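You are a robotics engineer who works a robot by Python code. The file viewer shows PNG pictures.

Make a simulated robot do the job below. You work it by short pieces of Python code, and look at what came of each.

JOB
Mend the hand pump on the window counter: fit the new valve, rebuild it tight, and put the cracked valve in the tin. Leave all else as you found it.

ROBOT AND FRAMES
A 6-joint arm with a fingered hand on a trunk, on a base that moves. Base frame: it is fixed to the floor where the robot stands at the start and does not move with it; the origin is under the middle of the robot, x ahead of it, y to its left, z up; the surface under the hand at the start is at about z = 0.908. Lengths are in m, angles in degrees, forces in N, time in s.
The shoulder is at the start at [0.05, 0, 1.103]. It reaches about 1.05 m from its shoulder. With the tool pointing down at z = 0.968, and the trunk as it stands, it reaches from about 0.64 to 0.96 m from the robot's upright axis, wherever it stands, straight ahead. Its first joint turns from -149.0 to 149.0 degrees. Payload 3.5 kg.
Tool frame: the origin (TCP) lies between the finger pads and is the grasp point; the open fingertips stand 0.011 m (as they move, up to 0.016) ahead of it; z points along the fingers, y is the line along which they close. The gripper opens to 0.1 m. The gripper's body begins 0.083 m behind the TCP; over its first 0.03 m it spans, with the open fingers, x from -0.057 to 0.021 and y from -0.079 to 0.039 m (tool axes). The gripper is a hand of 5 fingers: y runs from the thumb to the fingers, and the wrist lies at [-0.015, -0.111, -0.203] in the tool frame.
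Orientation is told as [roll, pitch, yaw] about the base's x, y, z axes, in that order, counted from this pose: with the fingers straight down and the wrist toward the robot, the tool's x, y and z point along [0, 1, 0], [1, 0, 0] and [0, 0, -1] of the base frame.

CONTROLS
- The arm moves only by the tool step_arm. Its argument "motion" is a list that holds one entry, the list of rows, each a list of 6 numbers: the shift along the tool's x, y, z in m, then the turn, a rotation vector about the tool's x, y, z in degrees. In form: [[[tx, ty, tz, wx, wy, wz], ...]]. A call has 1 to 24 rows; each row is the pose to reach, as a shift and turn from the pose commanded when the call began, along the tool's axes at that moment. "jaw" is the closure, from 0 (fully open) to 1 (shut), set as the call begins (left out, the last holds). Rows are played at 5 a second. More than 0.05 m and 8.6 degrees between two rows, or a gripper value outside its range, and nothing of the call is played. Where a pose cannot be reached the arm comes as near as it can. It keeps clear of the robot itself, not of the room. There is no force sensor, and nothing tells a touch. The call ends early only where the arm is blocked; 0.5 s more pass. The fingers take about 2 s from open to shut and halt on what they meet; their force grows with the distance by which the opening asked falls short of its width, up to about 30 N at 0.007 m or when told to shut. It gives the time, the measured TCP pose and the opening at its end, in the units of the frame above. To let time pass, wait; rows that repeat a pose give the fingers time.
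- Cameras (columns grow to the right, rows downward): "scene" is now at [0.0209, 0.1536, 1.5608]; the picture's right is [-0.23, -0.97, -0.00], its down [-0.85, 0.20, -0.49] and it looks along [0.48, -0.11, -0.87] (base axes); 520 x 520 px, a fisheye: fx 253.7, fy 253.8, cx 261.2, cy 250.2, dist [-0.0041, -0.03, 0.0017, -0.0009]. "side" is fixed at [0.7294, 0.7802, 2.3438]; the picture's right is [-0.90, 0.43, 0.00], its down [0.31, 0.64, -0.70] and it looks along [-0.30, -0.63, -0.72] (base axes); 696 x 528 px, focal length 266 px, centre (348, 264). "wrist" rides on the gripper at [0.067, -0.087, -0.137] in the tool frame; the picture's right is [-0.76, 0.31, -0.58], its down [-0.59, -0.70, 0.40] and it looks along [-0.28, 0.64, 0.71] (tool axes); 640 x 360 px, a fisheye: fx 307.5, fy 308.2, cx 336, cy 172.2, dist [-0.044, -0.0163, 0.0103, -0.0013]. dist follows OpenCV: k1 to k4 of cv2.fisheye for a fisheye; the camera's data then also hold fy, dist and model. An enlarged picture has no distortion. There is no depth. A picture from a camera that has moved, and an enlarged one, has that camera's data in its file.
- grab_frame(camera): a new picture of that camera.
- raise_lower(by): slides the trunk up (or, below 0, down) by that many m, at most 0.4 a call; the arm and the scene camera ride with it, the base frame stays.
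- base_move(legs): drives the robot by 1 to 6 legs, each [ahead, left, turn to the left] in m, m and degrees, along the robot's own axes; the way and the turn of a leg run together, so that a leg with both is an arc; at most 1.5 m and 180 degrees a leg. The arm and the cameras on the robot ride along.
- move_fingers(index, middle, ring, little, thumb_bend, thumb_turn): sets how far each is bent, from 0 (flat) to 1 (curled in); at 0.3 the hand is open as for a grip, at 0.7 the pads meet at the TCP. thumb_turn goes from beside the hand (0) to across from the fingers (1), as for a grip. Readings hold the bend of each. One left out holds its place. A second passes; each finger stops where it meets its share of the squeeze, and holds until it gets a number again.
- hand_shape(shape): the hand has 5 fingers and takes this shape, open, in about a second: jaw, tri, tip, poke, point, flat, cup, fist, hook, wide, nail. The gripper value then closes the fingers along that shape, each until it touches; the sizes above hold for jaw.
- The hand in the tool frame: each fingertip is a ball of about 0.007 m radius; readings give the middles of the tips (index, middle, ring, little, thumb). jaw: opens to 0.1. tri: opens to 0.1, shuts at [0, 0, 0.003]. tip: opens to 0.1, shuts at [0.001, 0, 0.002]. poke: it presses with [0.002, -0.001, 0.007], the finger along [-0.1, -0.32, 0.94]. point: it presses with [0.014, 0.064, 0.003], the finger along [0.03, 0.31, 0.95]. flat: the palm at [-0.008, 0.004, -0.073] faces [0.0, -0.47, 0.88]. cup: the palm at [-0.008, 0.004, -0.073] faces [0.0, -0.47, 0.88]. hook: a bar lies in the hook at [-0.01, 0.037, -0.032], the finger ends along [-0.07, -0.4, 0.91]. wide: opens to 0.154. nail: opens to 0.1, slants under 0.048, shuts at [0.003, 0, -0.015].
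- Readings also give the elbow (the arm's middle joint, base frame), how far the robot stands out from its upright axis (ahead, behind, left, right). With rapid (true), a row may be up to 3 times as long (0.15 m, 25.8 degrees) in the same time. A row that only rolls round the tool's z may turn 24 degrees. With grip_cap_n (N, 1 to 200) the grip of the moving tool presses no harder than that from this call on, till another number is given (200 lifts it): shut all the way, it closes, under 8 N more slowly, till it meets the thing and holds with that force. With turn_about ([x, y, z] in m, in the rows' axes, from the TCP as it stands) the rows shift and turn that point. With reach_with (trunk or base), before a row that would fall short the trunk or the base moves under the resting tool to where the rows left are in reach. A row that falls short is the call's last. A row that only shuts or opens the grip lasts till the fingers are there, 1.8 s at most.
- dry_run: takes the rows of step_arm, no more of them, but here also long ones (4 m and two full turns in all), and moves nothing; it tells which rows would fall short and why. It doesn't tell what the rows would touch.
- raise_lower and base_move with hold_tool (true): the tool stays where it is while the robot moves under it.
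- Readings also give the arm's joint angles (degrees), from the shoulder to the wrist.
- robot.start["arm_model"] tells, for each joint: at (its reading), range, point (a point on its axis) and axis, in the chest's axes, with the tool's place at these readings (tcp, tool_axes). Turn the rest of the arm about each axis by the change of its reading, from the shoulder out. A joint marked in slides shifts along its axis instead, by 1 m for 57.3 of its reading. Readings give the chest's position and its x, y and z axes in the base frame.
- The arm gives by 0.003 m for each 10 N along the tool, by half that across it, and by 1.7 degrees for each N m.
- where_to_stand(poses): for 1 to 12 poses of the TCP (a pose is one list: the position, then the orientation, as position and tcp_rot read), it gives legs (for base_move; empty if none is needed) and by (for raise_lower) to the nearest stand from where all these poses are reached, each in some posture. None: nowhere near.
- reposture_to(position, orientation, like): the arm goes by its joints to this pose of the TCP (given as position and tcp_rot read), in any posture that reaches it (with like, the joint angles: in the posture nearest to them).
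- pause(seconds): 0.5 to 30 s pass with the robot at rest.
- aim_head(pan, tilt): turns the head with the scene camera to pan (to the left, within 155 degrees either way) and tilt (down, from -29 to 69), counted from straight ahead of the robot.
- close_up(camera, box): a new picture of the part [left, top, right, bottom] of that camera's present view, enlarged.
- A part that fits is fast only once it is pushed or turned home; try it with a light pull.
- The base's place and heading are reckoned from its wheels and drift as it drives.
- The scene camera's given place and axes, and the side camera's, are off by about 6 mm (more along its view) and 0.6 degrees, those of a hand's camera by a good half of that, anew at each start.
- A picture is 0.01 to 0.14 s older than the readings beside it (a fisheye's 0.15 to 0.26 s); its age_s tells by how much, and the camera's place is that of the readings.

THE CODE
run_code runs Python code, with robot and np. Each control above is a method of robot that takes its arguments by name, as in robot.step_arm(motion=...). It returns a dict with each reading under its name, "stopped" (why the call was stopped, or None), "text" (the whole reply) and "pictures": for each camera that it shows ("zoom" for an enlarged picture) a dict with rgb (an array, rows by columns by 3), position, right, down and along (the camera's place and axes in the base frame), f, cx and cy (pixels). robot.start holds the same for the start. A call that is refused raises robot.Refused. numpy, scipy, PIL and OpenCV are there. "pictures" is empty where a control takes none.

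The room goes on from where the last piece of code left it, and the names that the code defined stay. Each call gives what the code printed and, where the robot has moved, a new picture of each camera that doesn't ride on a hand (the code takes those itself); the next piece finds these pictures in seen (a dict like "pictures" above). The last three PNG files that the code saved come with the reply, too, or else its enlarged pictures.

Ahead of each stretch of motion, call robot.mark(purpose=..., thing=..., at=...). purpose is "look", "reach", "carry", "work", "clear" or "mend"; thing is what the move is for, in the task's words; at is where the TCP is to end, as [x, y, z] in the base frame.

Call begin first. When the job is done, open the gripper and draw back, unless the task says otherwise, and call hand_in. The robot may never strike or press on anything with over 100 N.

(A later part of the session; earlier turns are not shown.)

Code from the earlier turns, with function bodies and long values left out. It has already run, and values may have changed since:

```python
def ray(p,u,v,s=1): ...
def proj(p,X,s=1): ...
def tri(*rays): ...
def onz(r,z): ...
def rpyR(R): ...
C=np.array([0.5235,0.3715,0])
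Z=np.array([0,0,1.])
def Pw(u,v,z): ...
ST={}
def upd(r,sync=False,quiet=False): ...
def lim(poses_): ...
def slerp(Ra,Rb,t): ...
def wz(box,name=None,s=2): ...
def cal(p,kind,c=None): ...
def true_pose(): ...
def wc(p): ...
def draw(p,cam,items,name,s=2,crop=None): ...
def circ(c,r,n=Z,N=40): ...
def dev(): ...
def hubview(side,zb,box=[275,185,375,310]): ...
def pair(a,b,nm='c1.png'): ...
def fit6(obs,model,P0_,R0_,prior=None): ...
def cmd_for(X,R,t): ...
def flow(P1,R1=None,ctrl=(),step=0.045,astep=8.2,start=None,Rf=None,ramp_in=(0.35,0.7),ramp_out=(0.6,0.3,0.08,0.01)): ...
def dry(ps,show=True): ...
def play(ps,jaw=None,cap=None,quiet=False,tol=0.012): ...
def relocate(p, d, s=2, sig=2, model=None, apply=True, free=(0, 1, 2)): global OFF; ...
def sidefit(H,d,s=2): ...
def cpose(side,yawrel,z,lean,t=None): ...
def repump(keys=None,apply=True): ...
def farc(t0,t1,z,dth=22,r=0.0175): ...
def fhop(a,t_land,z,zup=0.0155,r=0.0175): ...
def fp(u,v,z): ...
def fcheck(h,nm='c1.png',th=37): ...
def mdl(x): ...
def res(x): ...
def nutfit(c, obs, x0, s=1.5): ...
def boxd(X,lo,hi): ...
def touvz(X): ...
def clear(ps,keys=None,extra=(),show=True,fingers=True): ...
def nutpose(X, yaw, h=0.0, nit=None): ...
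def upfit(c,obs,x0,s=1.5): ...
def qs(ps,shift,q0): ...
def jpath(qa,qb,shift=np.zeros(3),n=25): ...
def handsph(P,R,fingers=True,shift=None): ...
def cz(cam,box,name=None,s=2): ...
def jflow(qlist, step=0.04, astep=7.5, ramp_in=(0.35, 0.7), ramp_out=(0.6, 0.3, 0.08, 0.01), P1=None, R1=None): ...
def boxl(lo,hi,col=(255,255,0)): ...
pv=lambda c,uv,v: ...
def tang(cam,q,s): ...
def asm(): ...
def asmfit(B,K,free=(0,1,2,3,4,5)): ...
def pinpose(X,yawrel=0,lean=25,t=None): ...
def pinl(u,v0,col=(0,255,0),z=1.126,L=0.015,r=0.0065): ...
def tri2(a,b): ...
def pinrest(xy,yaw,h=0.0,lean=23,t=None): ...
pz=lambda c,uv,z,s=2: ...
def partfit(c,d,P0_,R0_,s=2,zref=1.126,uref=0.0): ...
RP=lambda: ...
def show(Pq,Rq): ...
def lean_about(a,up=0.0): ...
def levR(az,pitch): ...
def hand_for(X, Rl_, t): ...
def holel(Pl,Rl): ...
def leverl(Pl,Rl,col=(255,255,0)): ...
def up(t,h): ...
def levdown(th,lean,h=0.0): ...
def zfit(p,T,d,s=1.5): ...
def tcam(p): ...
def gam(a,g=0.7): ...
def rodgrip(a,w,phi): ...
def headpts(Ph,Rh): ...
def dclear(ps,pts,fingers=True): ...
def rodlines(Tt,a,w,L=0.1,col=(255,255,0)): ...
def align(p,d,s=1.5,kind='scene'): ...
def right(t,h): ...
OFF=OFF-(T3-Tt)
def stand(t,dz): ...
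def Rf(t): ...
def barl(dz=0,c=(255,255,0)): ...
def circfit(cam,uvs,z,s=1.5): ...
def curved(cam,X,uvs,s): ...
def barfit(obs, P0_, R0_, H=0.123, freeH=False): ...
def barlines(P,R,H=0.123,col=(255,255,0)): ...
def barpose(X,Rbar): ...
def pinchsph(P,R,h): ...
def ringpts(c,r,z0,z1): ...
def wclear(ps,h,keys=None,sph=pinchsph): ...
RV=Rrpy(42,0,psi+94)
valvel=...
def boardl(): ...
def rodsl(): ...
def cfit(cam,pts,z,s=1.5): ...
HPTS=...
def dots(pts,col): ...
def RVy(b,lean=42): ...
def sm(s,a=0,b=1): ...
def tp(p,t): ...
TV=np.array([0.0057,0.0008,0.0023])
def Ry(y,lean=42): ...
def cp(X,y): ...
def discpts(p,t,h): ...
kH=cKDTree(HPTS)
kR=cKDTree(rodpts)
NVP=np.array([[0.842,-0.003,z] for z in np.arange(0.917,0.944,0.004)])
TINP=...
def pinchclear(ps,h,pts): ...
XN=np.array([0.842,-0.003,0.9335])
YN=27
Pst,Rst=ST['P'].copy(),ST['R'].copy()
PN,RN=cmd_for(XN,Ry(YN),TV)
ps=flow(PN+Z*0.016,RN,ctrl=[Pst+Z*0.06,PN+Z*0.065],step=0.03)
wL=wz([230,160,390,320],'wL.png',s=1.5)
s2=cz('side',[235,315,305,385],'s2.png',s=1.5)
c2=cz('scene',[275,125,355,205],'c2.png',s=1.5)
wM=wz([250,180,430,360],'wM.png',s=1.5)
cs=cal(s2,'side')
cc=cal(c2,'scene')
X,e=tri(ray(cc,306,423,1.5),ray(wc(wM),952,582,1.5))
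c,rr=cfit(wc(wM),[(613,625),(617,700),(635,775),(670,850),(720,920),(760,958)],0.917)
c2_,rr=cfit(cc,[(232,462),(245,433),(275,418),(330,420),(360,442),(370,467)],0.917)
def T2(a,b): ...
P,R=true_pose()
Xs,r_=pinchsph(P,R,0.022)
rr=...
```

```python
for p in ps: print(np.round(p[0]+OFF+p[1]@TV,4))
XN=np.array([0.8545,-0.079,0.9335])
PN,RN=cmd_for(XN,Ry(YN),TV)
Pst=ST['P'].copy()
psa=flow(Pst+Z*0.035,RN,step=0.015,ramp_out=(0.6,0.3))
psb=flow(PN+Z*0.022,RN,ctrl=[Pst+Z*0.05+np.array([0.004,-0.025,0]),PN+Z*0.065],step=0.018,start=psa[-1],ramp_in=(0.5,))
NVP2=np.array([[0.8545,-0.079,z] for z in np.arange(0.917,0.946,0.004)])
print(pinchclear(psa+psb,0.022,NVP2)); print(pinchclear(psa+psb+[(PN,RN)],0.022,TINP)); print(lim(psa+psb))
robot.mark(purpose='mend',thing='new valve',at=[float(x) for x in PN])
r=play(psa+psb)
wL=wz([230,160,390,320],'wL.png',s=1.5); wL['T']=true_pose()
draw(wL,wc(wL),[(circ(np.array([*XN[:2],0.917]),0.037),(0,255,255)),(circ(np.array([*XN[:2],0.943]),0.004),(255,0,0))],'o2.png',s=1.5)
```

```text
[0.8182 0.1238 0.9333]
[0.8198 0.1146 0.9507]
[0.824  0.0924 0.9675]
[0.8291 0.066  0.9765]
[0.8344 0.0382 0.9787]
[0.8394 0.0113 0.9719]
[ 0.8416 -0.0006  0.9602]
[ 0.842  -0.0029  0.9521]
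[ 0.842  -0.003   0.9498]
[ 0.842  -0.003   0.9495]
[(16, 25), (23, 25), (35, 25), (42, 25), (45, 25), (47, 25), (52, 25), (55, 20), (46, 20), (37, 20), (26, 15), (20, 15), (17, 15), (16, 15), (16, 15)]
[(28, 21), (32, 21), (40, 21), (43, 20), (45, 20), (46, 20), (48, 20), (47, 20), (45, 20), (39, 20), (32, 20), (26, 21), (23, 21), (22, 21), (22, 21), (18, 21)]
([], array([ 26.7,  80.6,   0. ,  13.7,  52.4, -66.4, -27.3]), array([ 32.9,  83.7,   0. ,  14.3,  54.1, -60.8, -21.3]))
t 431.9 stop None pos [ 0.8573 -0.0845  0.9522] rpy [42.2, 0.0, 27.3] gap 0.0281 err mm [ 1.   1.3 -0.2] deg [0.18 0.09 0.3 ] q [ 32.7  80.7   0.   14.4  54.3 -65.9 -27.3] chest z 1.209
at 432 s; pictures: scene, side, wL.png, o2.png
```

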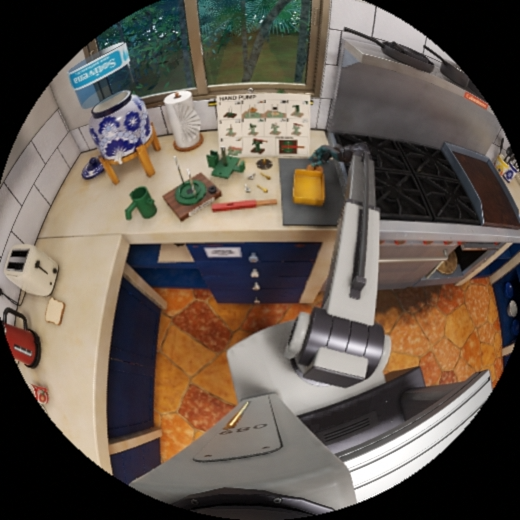

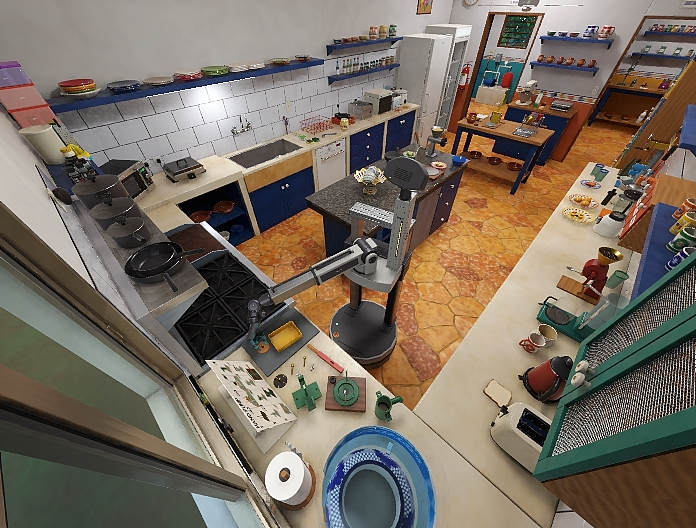

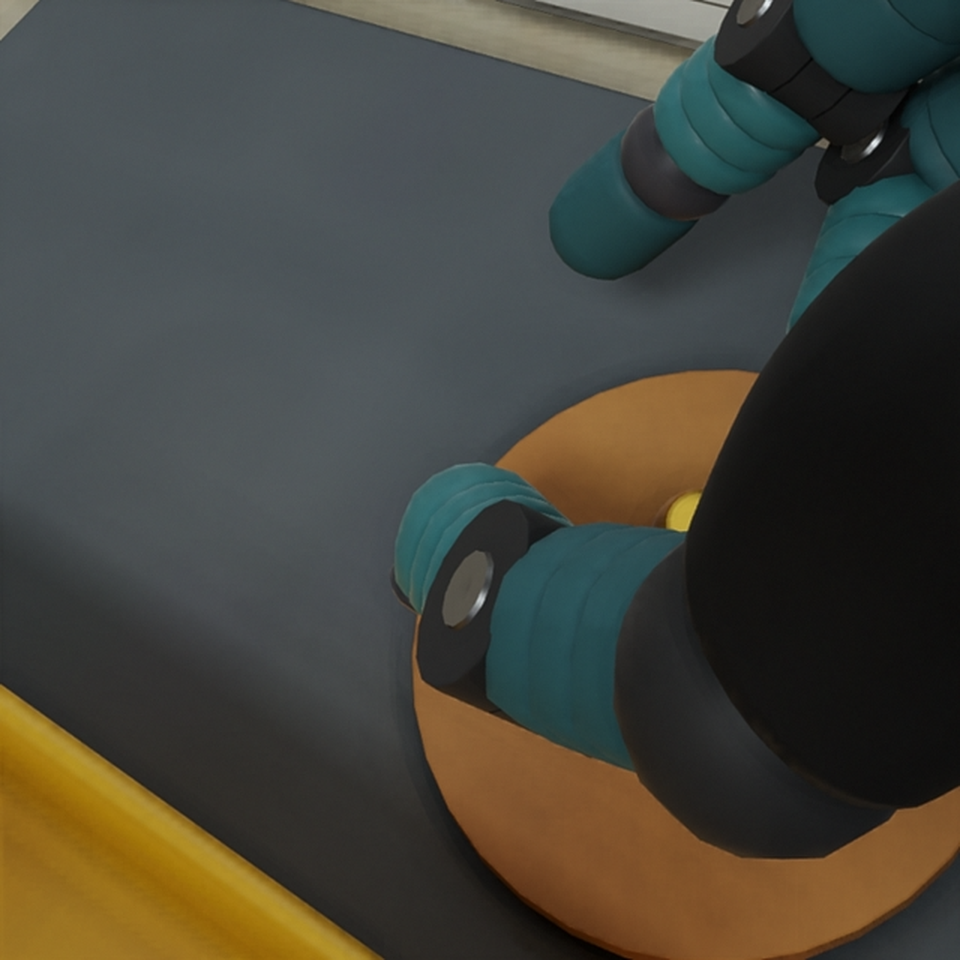

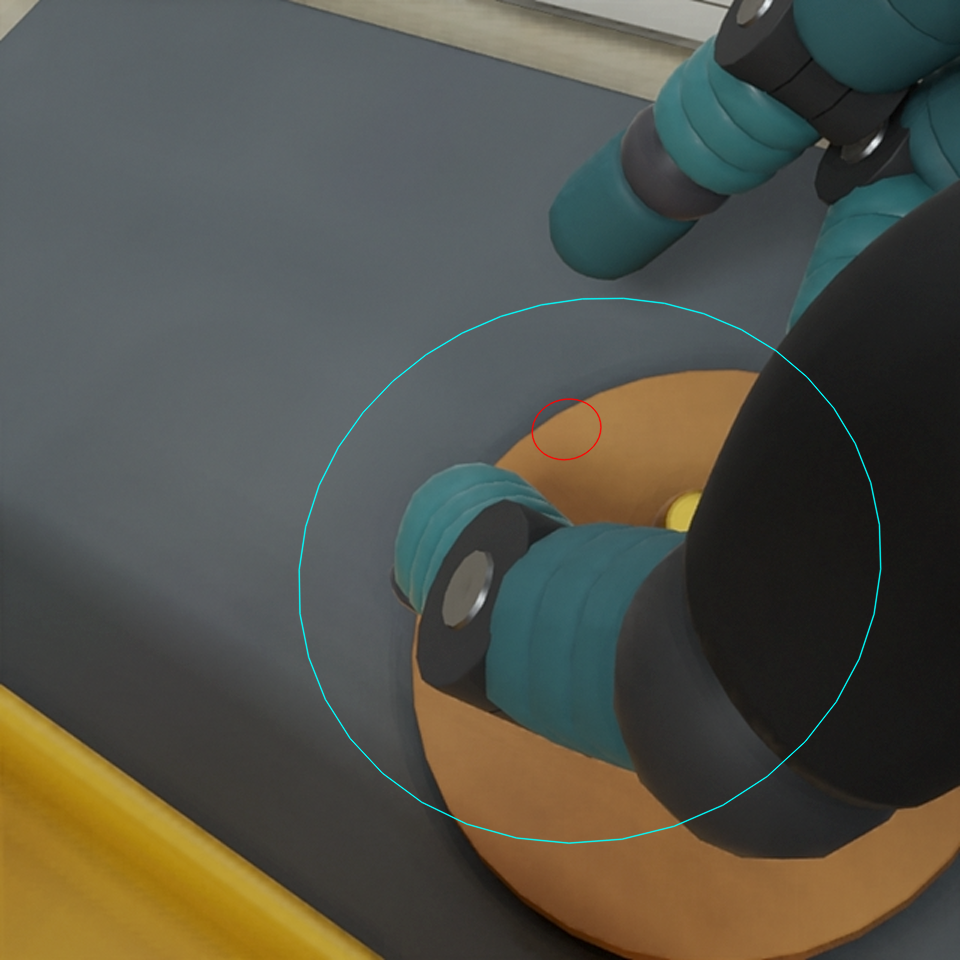

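```python
s3=cz('side',[235,315,305,385],'s3.png',s=1.5)
c3=cz('scene',[275,125,355,205],'c3.png',s=1.5)
c,rr=cfit(wc(wL),[(500,462),(560,410),(640,380),(720,370),(415,620),(418,710),(445,800),(500,880),(560,928),(870,925),(955,860)],0.917); print(c,rr)
print(onz(ray(wc(wL),700,515,1.5),0.943))
print('mat corner prev wrist', onz(ray(wc(wM),0,313,1.5),0.9126), onz(ray(wc(wM),230,0,1.5),0.9126))
print('mat left edge now', onz(ray(wc(wL),0,40,1.5),0.9126), onz(ray(wc(wL),40,0,1.5),0.9126))
print('tin rim prev',[np.round(onz(ray(wc(wM),*uv,1.5),0.954),4) for uv in [(130,703),(250,775),(490,955)]])
print('tin rim now',[np.round(onz(ray(wc(wL),*uv,1.5),0.954),4) for uv in [(0,685),(200,825),(380,957)]])
```

```text
[ 0.8565 -0.0993  0.917 ] 0.0369401443133804
[ 0.8571 -0.0979  0.943 ]
mat corner prev wrist [0.8014 0.0502 0.9126] [0.8692 0.0759 0.9126]
mat left edge now [0.8507 0.068  0.9126] [0.8609 0.0717 0.9126]
tin rim prev [array([ 0.7836, -0.0288,  0.954 ]), array([ 0.7881, -0.0427,  0.954 ]), array([ 0.7942, -0.0691,  0.954 ])]
tin rim now [array([ 0.7932, -0.0642,  0.954 ]), array([ 0.7995, -0.0899,  0.954 ]), array([ 0.8042, -0.1107,  0.954 ])]
at 432 s; pictures: s3.png, c3.png
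```

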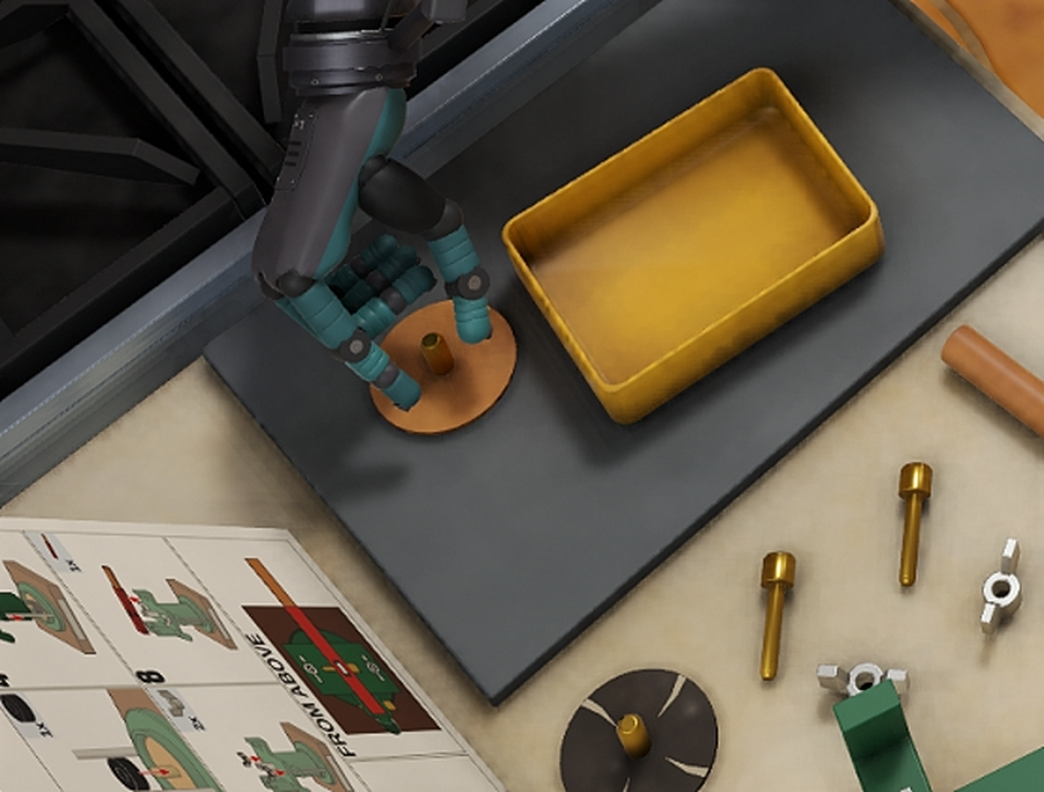

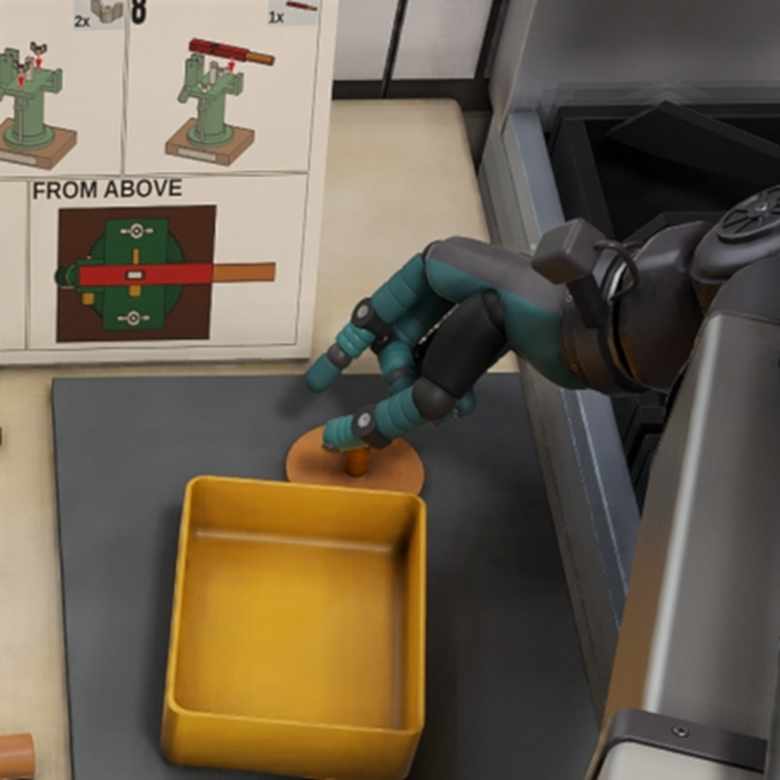

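```python
cs=cal(s3,'side'); cc=cal(c3,'scene')
print(onz(ray(cs,432,339,1.5),0.943), onz(ray(cs,441,368,1.5),0.917), onz(ray(cc,356,470,1.5),0.917))
wL2=wz([230,160,390,320],'wL2.png',s=1.5); wL2['T']=true_pose()
print(np.abs(wL2['rgb'].astype(float)-wL['rgb'].astype(float)).mean(), wL2['age_s'], wL['age_s'])
print([ (p['age_s']) for p in (c2,wM,s2,s3,c3)])
```

```text
[ 0.8572 -0.0994  0.943 ] [ 0.8591 -0.0978  0.917 ] [ 0.8601 -0.1016  0.917 ]
12.051642252604166 0.186 0.186
[0.251, 0.2, 0.031, 0.051, 0.237]
at 432 s; pictures: wL2.png
```

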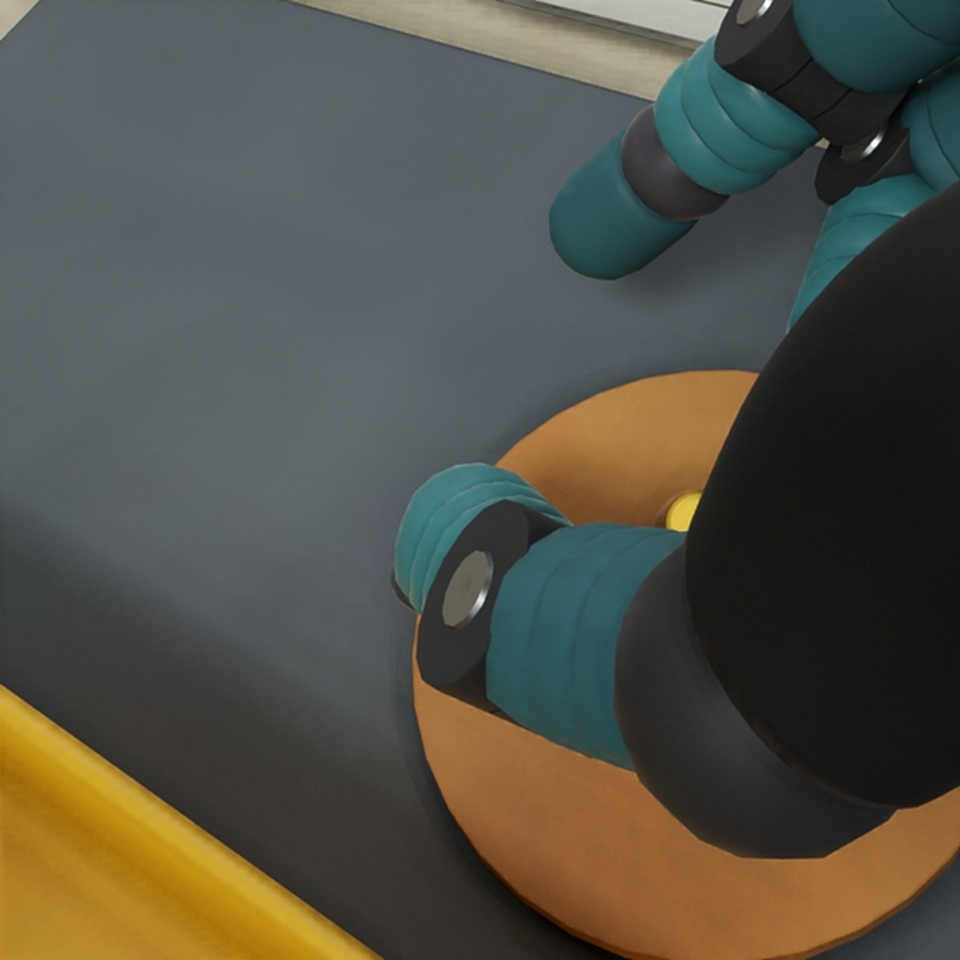

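```python
XN=np.array([0.8568,-0.0988,0.9335])
PN,RN=cmd_for(XN,Ry(YN),TV)
ps=flow(PN,RN,ctrl=[PN+Z*0.021],step=0.009)
print(pinchclear(ps,0.022,TINP))
robot.mark(purpose='reach',thing='new valve',at=[float(x) for x in PN])
r=play(ps)
wL=wz([230,160,390,320],'wL.png',s=1.5); wL['T']=true_pose()
P,R=wL['T']
draw(wL,wc(wL),[(circ(np.array([*XN[:2],0.917]),0.037),(0,255,255)),(circ(np.array([*XN[:2],0.943]),0.004),(255,0,0)),(np.array([P+R@(TV+[0,-0.013,0]),P+R@(TV+[0,0.013,0])]),(0,255,0))],'o2.png',s=1.5)
```

```text
[(22, 21), (20, 21), (17, 21), (15, 21), (15, 21), (15, 21), (15, 21), (15, 21)]
t 433.6 stop None pos [ 0.8606 -0.1031  0.9296] rpy [42.2, 0.0, 27.3] gap 0.0281 err mm [ 2.   2.5 -0.8] deg [0.18 0.09 0.3 ] q [ 34.2  79.1   0.   14.8  55.  -66.2 -29.8] chest z 1.209
at 434 s; pictures: scene, side, wL.png, o2.png
```

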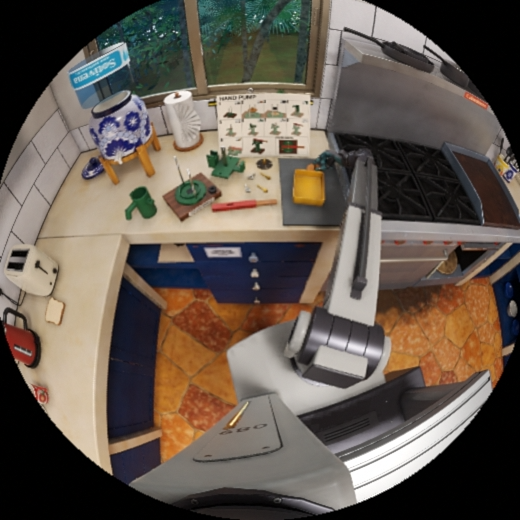

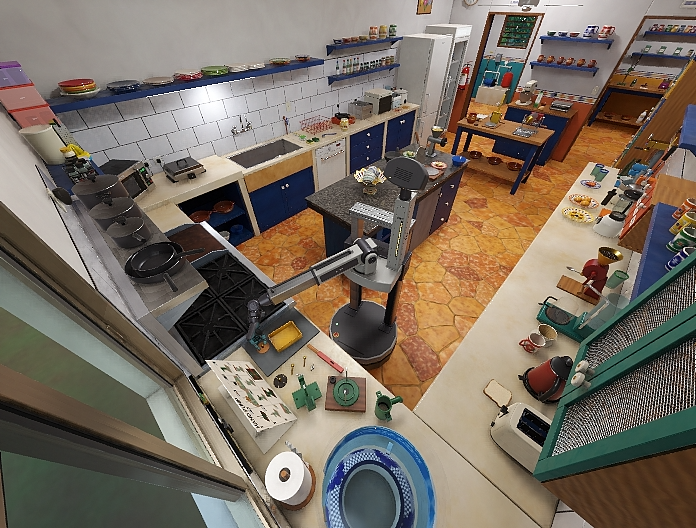

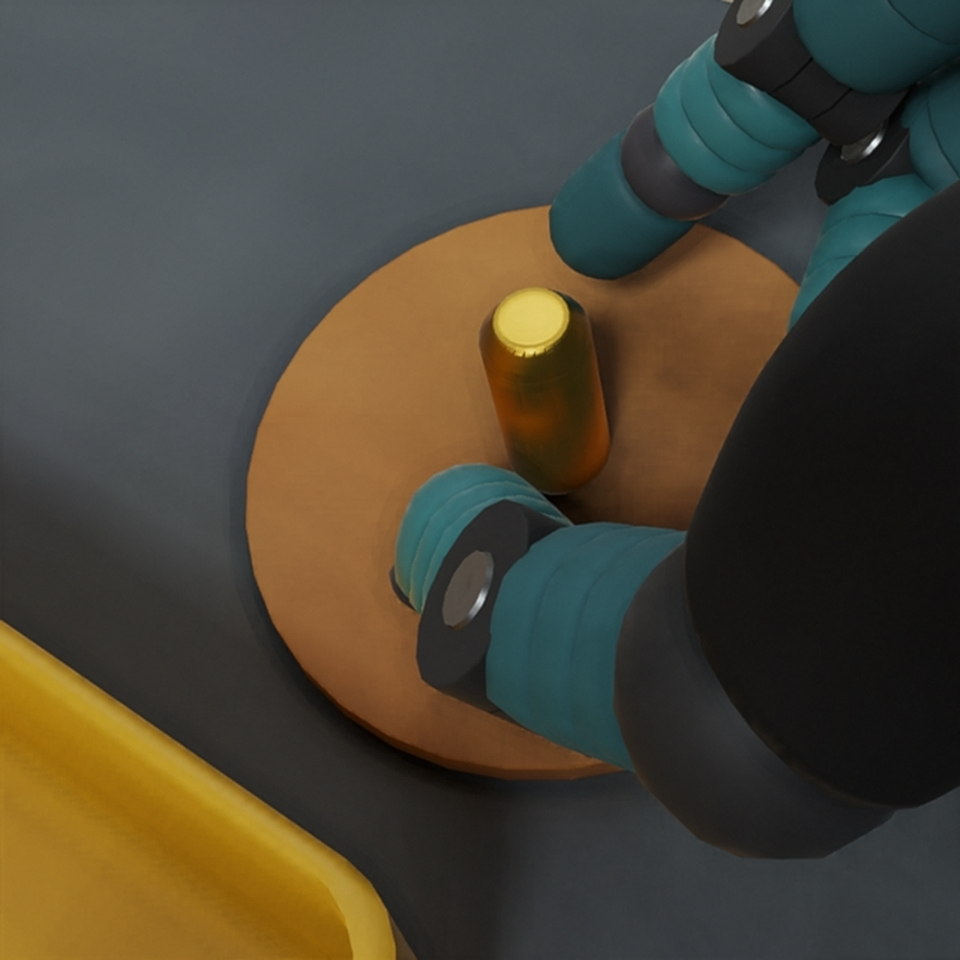

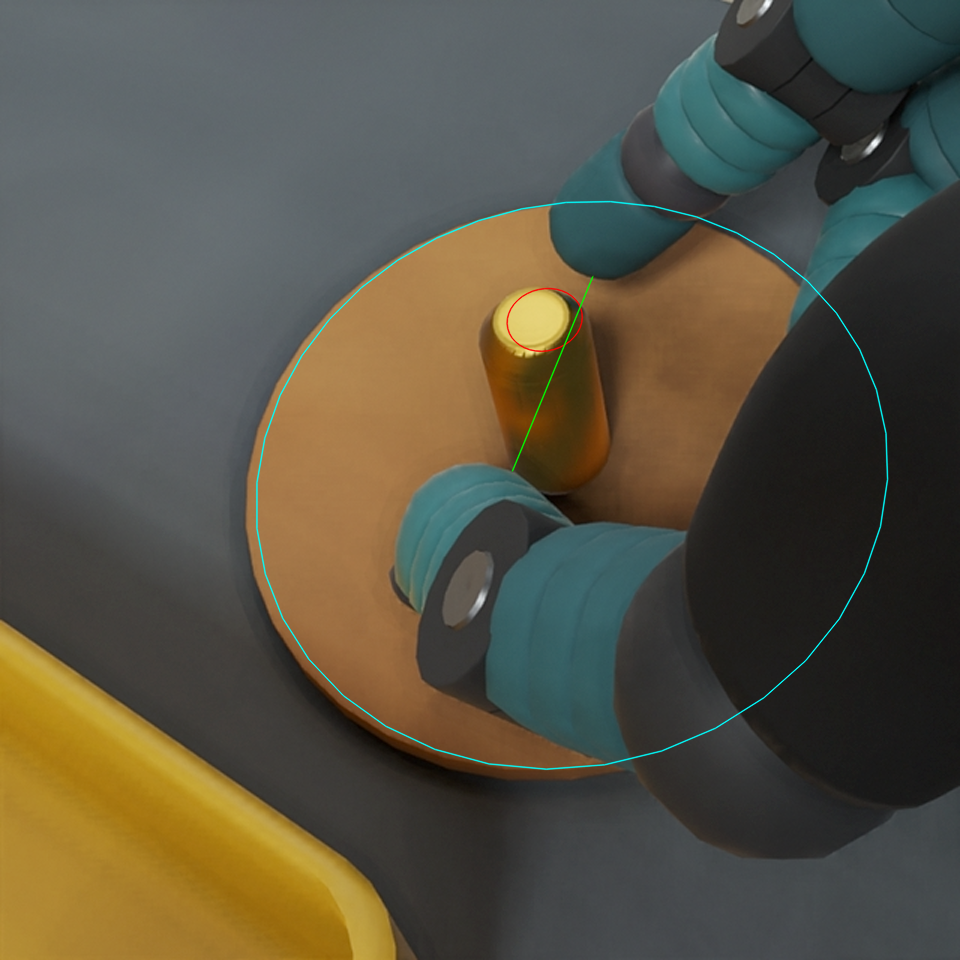

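```python
r=robot.move_fingers(index=0.678,thumb_bend=0.688); upd(r)
print(r['bend'],r['fingertips'][::4])
wI=wz([230,160,390,320],'wI.png',s=1.5); wI['T']=true_pose()
gap=np.linalg.norm(np.array(r['fingertips'][0])-np.array(r['fingertips'][4]))
print(gap)
PV,RVc=cmd_for(Pw(0,0,0.9425+0.0205),RV,TV)
if 0.020<gap<0.026:
    robot.mark(purpose='carry',thing='new valve',at=[float(x) for x in PV])
    r=play(flow(ST['P']+Z*0.06+np.array([0.003,0.002,0]),ST['R'],step=0.02))
    print(r['bend'],r['fingertips'][::4])
    wJ=wz([230,160,390,320],'wJ.png',s=1.5); wJ['T']=true_pose()
```

```text
t 434.9 stop None pos [ 0.8606 -0.1031  0.9297] rpy [42.2, 0.0, 27.3] gap 0.0074 err mm [ 2.   2.5 -0.7] deg [0.18 0.09 0.3 ] q [ 34.2  79.1   0.   14.8  55.  -66.2 -29.7] chest z 1.209
[0.69, 0.92, 0.94, 0.97, 0.67, 0.99] [[0.0056, 0.0092, 0.0023], [0.0065, -0.0136, 0.0035]]
0.022849288829195537
t 436.8 stop None pos [ 0.8624 -0.1015  0.9896] rpy [42.2, 0.0, 27.3] gap 0.0073 err mm [ 0.8  2.1 -0.8] deg [0.18 0.09 0.3 ] q [ 34.1  83.8   0.   14.4  53.4 -68.8 -25.5] chest z 1.209
[0.69, 0.92, 0.94, 0.97, 0.67, 0.99] [[0.0056, 0.0092, 0.0023], [0.0065, -0.0136, 0.0035]]
at 437 s; pictures: scene, side, wI.png, wJ.png
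```

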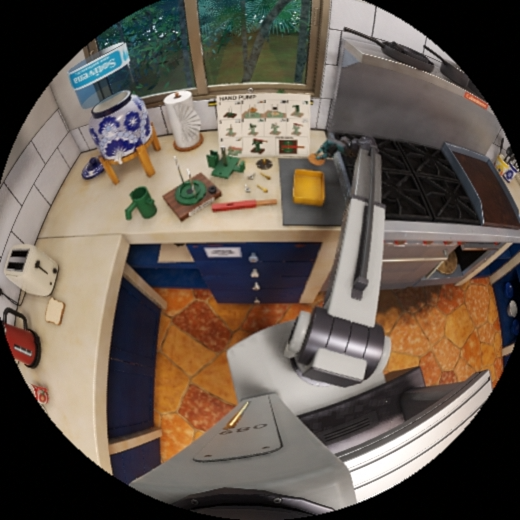

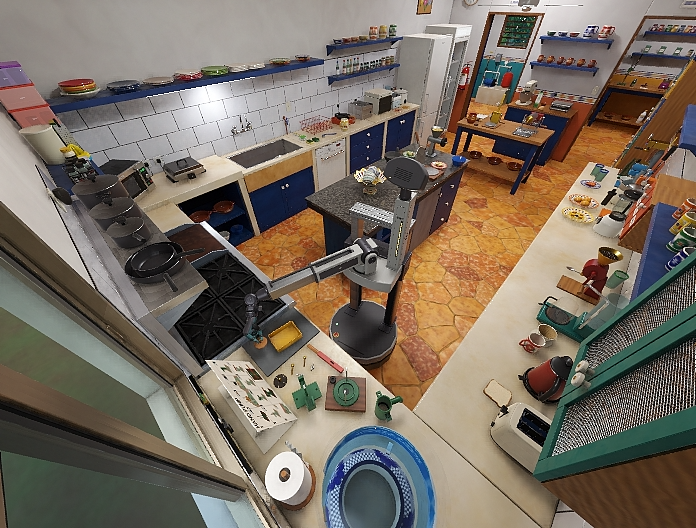

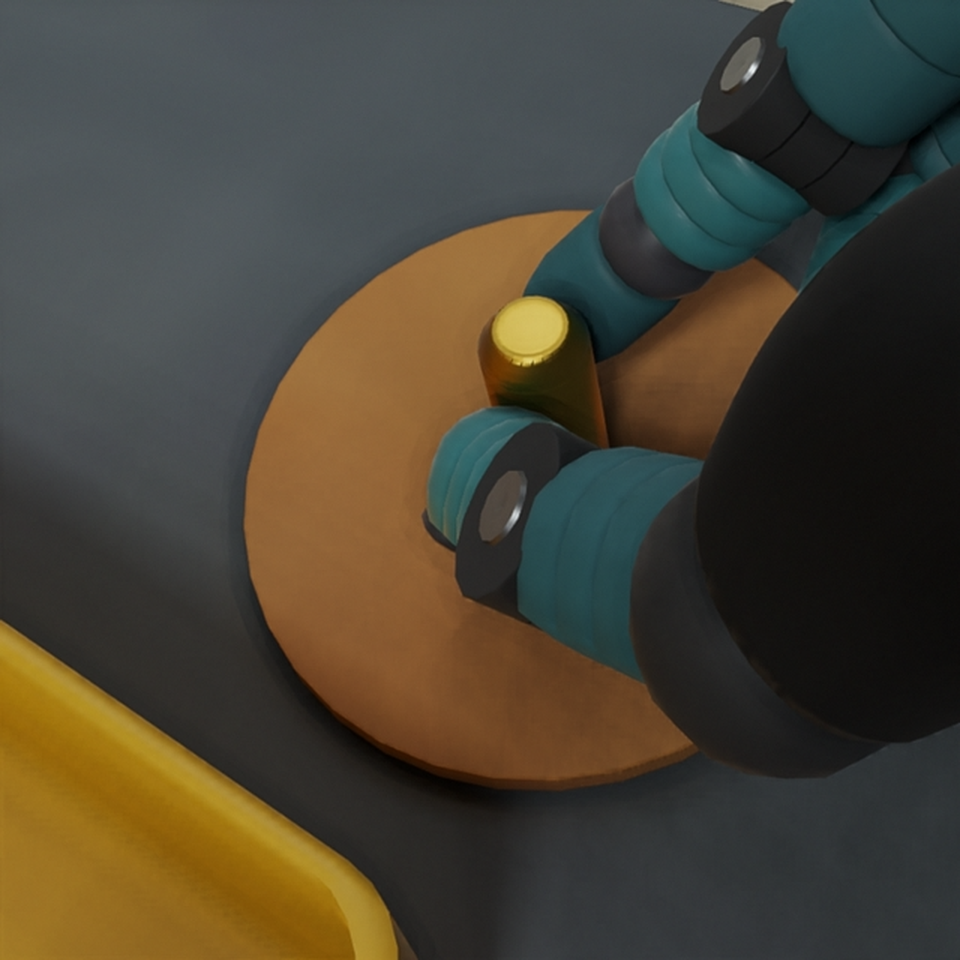

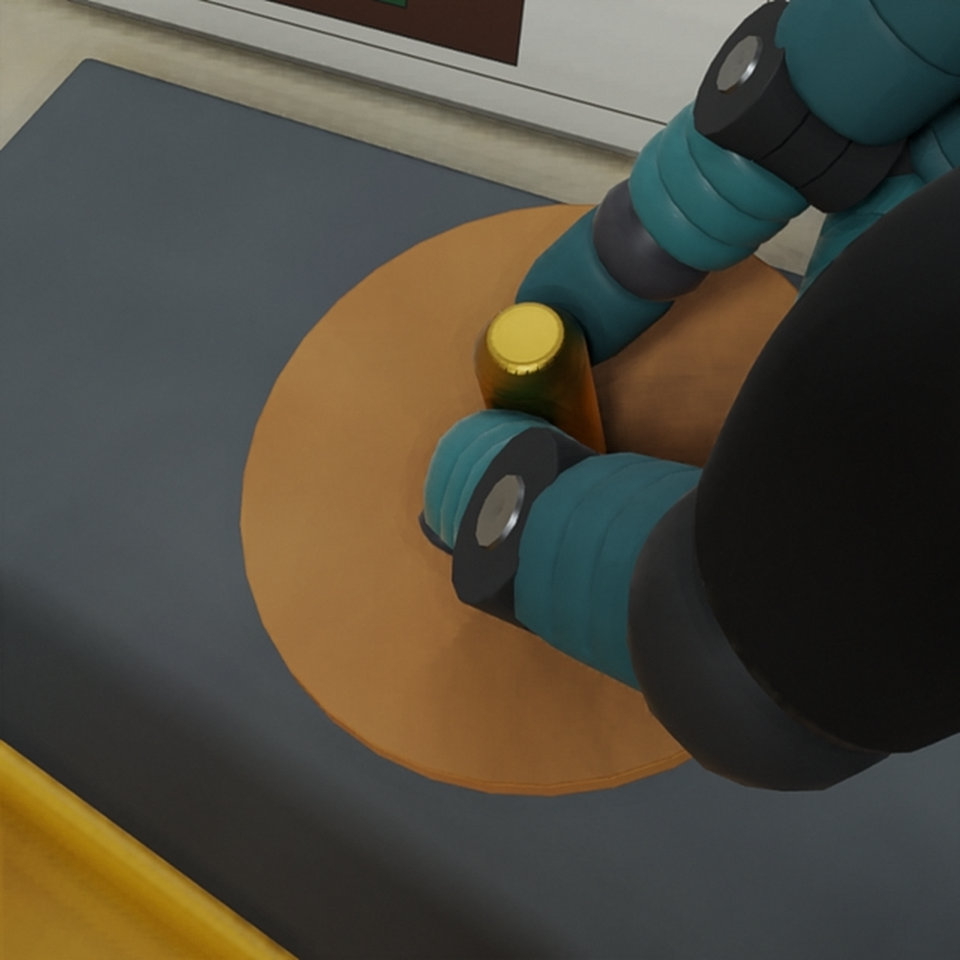

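```python
from scipy.optimize import least_squares
from scipy.spatial.transform import Rotation as Rot
def discfit(p,edge,top,r=0.037,h=0.0262,s=1.5,X0=None):
    cam=wc(p); P,R=p['T']
    if X0 is None: X0=P+R@TV-Z*0.016
    def f(x):
        n=Rot.from_rotvec([x[3],x[4],0]).apply(Z); c=x[:3]
        res=[]
        for uv in edge:
            o,d=ray(cam,*uv,s); t=(c-o)@n/(d@n); res.append((np.linalg.norm(o+t*d-c)-r)*8000)
        res+=list(proj(cam,c+n*h,s)[0]-top)
        return res
    so=least_squares(f,np.r_[X0,0,0]); x=so.x; n=Rot.from_rotvec([x[3],x[4],0]).apply(Z)
    return x[:3],n,np.sqrt(np.mean(so.fun**2))
c,n,e=discfit(wJ,[(241,510),(255,430),(300,345),(370,272),(450,226),(540,206),(255,600),(290,668),(350,730),(430,770),(520,787),(610,783),(680,755),(780,272)],(526,335))
P,R=wJ['T']; print(c,n,e, np.degrees(np.arccos(n[2])))
DV=R.T@(c-P); NV=R.T@n; print(DV,NV)
Pst,Rst=ST['P'].copy(),ST['R'].copy()
Pa,Ra=cmd_for(Pw(0.0,0.0,0.947+0.028),RV,DV)
def cp(X,y): return cmd_for(np.array(X),Ry(y),TV)[0]
ps=flow(Pa,Ra,ctrl=[cp([0.84,-0.08,1.09],YN),cp([0.70,0.08,1.08],35),cp([0.64,0.19,1.075],45),cp(Pw(0.10,0.0,1.08),58),cp(Pw(0.03,0.003,1.065),65),cp(Pw(0.0,0,1.04),65)],step=0.042,Rf=lambda s:slerp(Rst,Ra,sm(s,0.1,0.75)))
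dc=dclear(ps,HPTS)
for p,d in zip(ps,dc):
    D=circ(p[0]+OFF+p[1]@DV,0.037)
    print(np.round(p[0]+OFF+p[1]@DV,4),np.round(tp(p,DV),3),np.round(rpyR(p[1])[2],1),'disc-head',round(kH.query(D)[0].min()*1000),'disc-rods',round(kR.query(D)[0].min()*1000-4),'hand-head',d)
print(wclear(ps,0.012,keys=['rods']))
print(lim(ps))
```

```text
[ 0.8577 -0.0967  0.9772] [-0.0301 -0.0222  0.9993] 1.2644084975403957 2.1448330180941757
[-0.0044 -0.001   0.0151] [ 0.6613 -0.0362 -0.7493]
[ 0.8537 -0.093   0.9905] [ 0.491 -0.224  0.99 ] 27.0 disc-head 263 disc-rods 479 hand-head (289, 14)
[ 0.8408 -0.0791  1.0116] [ 0.473 -0.218  1.012] 27.0 disc-head 247 disc-rods 460 hand-head (274, 14)
[ 0.8175 -0.0519  1.0309] [ 0.439 -0.205  1.031] 27.1 disc-head 217 disc-rods 424 hand-head (245, 14)
[ 0.7929 -0.0215  1.0425] [ 0.403 -0.19   1.042] 28.0 disc-head 185 disc-rods 385 hand-head (214, 14)
[0.7685 0.0103 1.0498] [ 0.366 -0.174  1.05 ] 29.9 disc-head 154 disc-rods 345 hand-head (183, 14)
[0.7446 0.043  1.0545] [ 0.33  -0.156  1.054] 32.4 disc-head 126 disc-rods 305 hand-head (154, 14)
[0.7213 0.0764 1.0573] [ 0.293 -0.138  1.057] 35.5 disc-head 103 disc-rods 265 hand-head (128, 14)
[0.6987 0.1102 1.0588] [ 0.257 -0.119  1.059] 39.1 disc-head 87 disc-rods 225 hand-head (107, 14)
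[0.6767 0.1444 1.0592] [ 0.222 -0.1    1.059] 43.3 disc-head 82 disc-rods 186 hand-head (95, 14)
[0.6551 0.1788 1.0586] [ 0.186 -0.08   1.059] 47.8 disc-head 62 disc-rods 147 hand-head (83, 9)
[0.6336 0.2131 1.0569] [ 0.151 -0.06   1.057] 52.8 disc-head 54 disc-rods 110 hand-head (66, 10)
[0.6117 0.2471 1.0536] [ 0.116 -0.041  1.054] 57.9 disc-head 64 disc-rods 75 hand-head (45, 12)
[0.5886 0.2798 1.0477] [ 0.08  -0.023  1.048] 62.6 disc-head 86 disc-rods 44 hand-head (41, 12)
[0.5635 0.3095 1.0364] [ 0.043 -0.009  1.036] 65.4 disc-head 101 disc-rods 20 hand-head (51, 6)
[0.5388 0.3312 1.013 ] [ 0.011 -0.001  1.013] 65.5 disc-head 104 disc-rods 11 hand-head (61, 6)
[0.5305 0.3368 0.9908] [ 0.001 -0.     0.991] 65.5 disc-head 98 disc-rods 10 hand-head (63, 6)
[0.5296 0.3378 0.9787] [ 0.    -0.     0.979] 65.5 disc-head 94 disc-rods 10 hand-head (56, 6)
[0.5296 0.3379 0.9754] [-0.    -0.     0.975] 65.5 disc-head 92 disc-rods 11 hand-head (54, 6)
[0.5296 0.3379 0.975 ] [0.    0.    0.975] 65.5 disc-head 92 disc-rods 11 hand-head (54, 6)
{'rods': (21, 17, 21)}
{'rods': (np.float64(0.020685607691512103), 17, 21)}
([], array([ -7.1,  83.4,   0. ,   9.2,  49.8, -72.8, -24.4]), array([ 33.9,  90.3,   0. ,  14. ,  53. , -66.2, -15.4]))
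at 437 s; pictures: none, as the robot has not moved
```

```python
r=play(ps)
print(r['bend'],r['fingertips'][::4])
wK=wz([200,150,400,350],'wK.png',s=1.5); wK['T']=true_pose()
P,R=wK['T']
draw(wK,wc(wK),valvel(C)[3:]+rodsl()+boardl()+[(circ(P+R@DV,0.037,n=R@NV),(0,255,255))],'o2.png',s=1.5)
s1=cz('side',[325,372,365,412],'s1.png',s=1.5)
```

```text
t 441.5 stop None pos [0.5348 0.3362 0.987 ] rpy [41.8, -0.1, 65.5] gap 0.0072 err mm [-1.4  1.5 -1.2] deg [ 0.01 -0.22  0.05] q [ -7.1  83.3   0.   12.7  52.9 -66.2 -24.2] chest z 1.2097
[0.69, 0.92, 0.94, 0.97, 0.67, 0.99] [[0.0056, 0.0092, 0.0023], [0.0065, -0.0136, 0.0035]]
at 442 s; pictures: scene, side, wK.png, o2.png, s1.png
```

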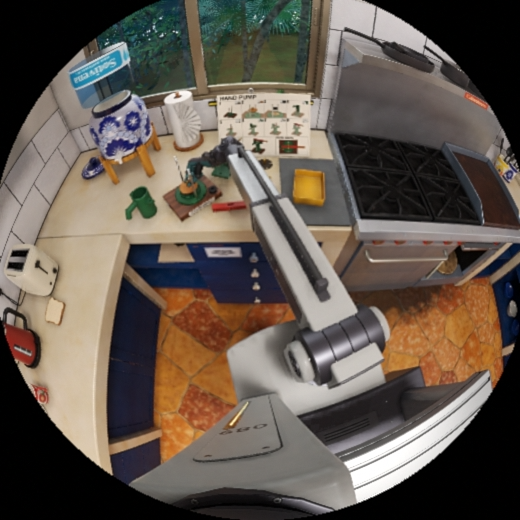

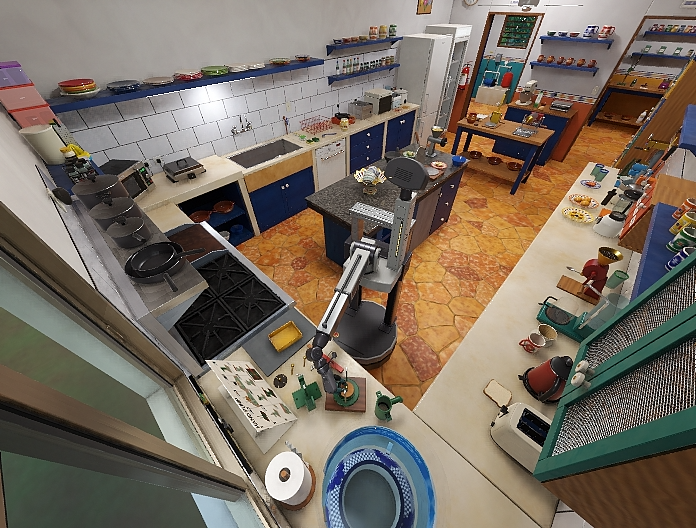

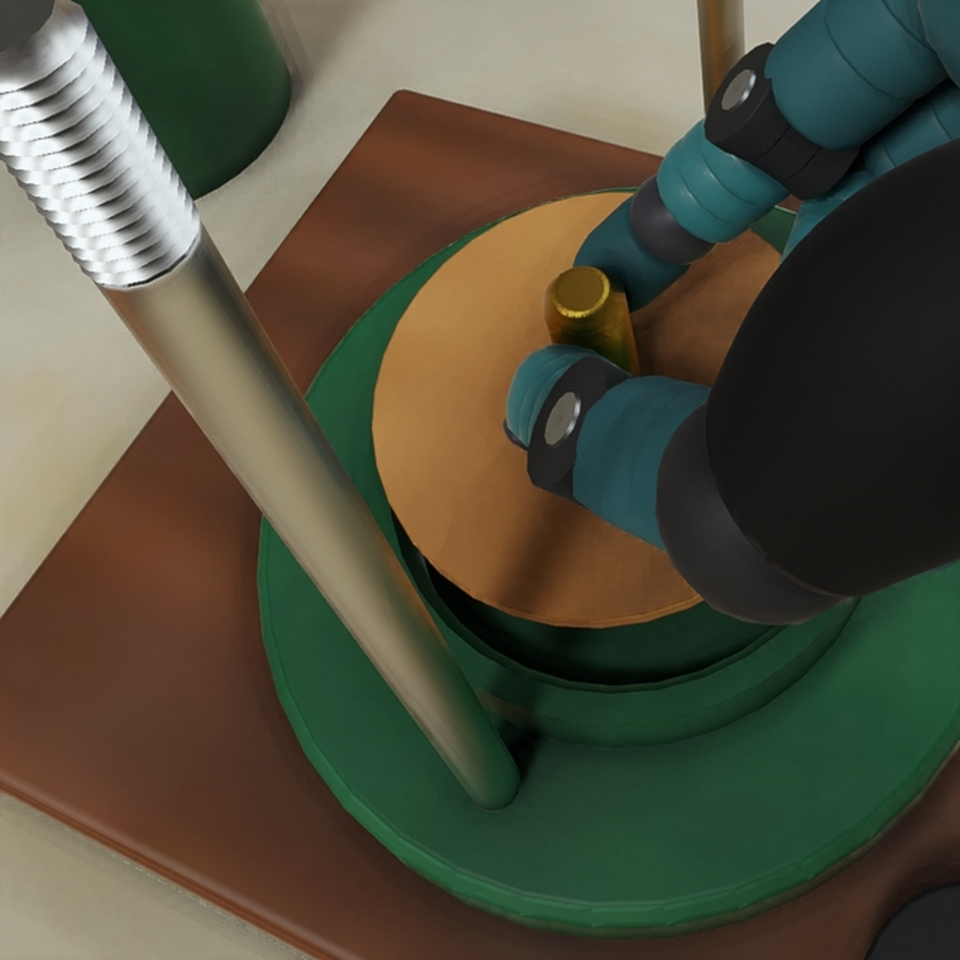

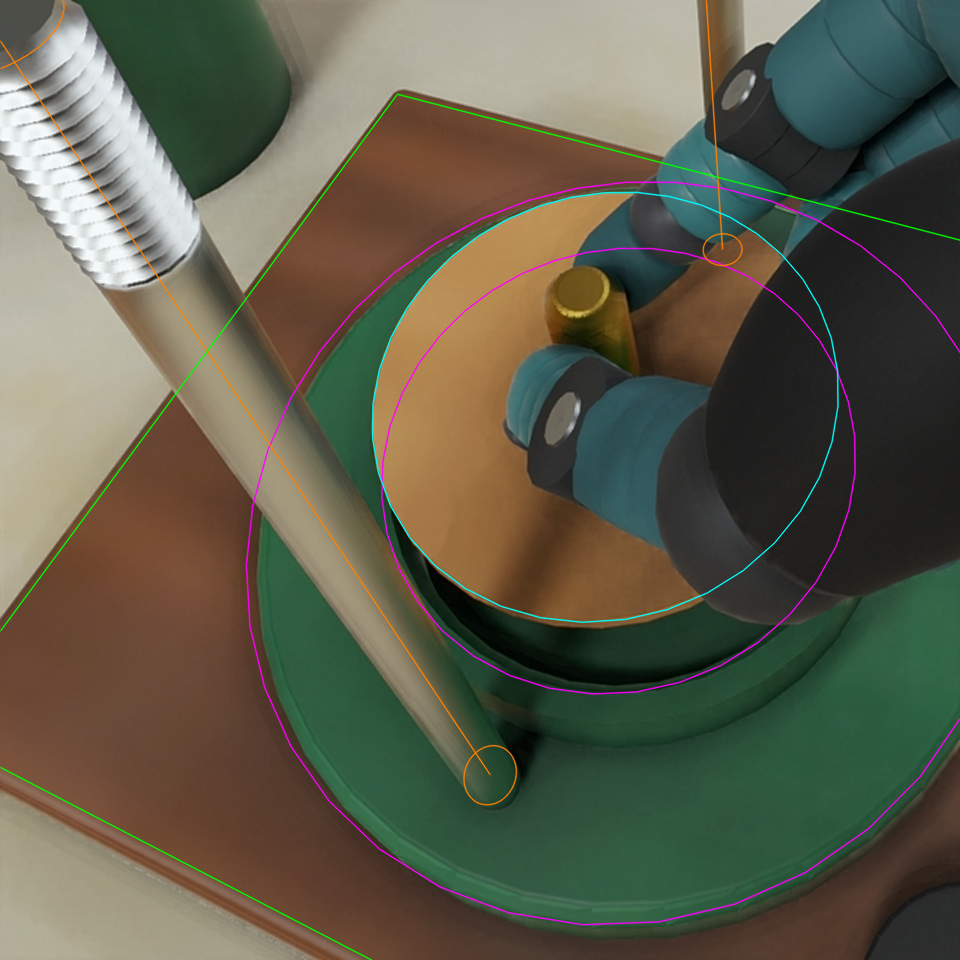

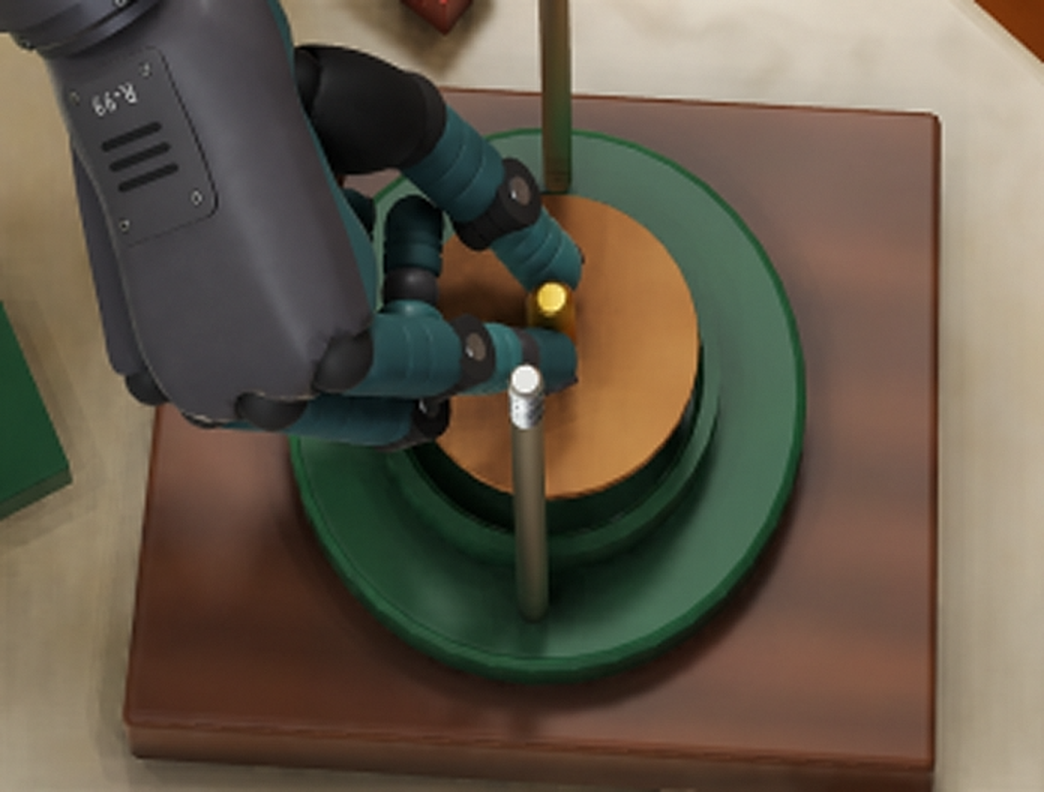

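```python
PVs,RVs=cmd_for(Pw(0.0007,0.0,0.9468),RV,DV)
ps=flow(PVs,RVs,step=0.008)
r=play(ps)
print(r['bend'],r['fingertips'][::4])
wK=wz([230,160,390,320],'wK.png',s=1.5); wK['T']=true_pose()
P,R=wK['T']
draw(wK,wc(wK),valvel(C)[3:]+rodsl()+[(circ(P+R@DV,0.037,n=R@NV),(0,255,255))],'o2.png',s=1.5)
s1=cz('side',[325,372,365,412],'s1.png',s=1.5)
```

```text
t 443.2 stop None pos [0.5351 0.3337 0.9601] rpy [41.8, -0.1, 65.5] gap 0.0072 err mm [-1.7 -0.7  0.1] deg [ 0.01 -0.22  0.05] q [ -7.   81.1   0.   12.9  53.7 -64.9 -26.1] chest z 1.2097
[0.69, 0.92, 0.94, 0.97, 0.67, 0.98] [[0.0056, 0.0092, 0.0023], [0.0065, -0.0136, 0.0035]]
at 443 s; pictures: scene, side, wK.png, o2.png, s1.png
```

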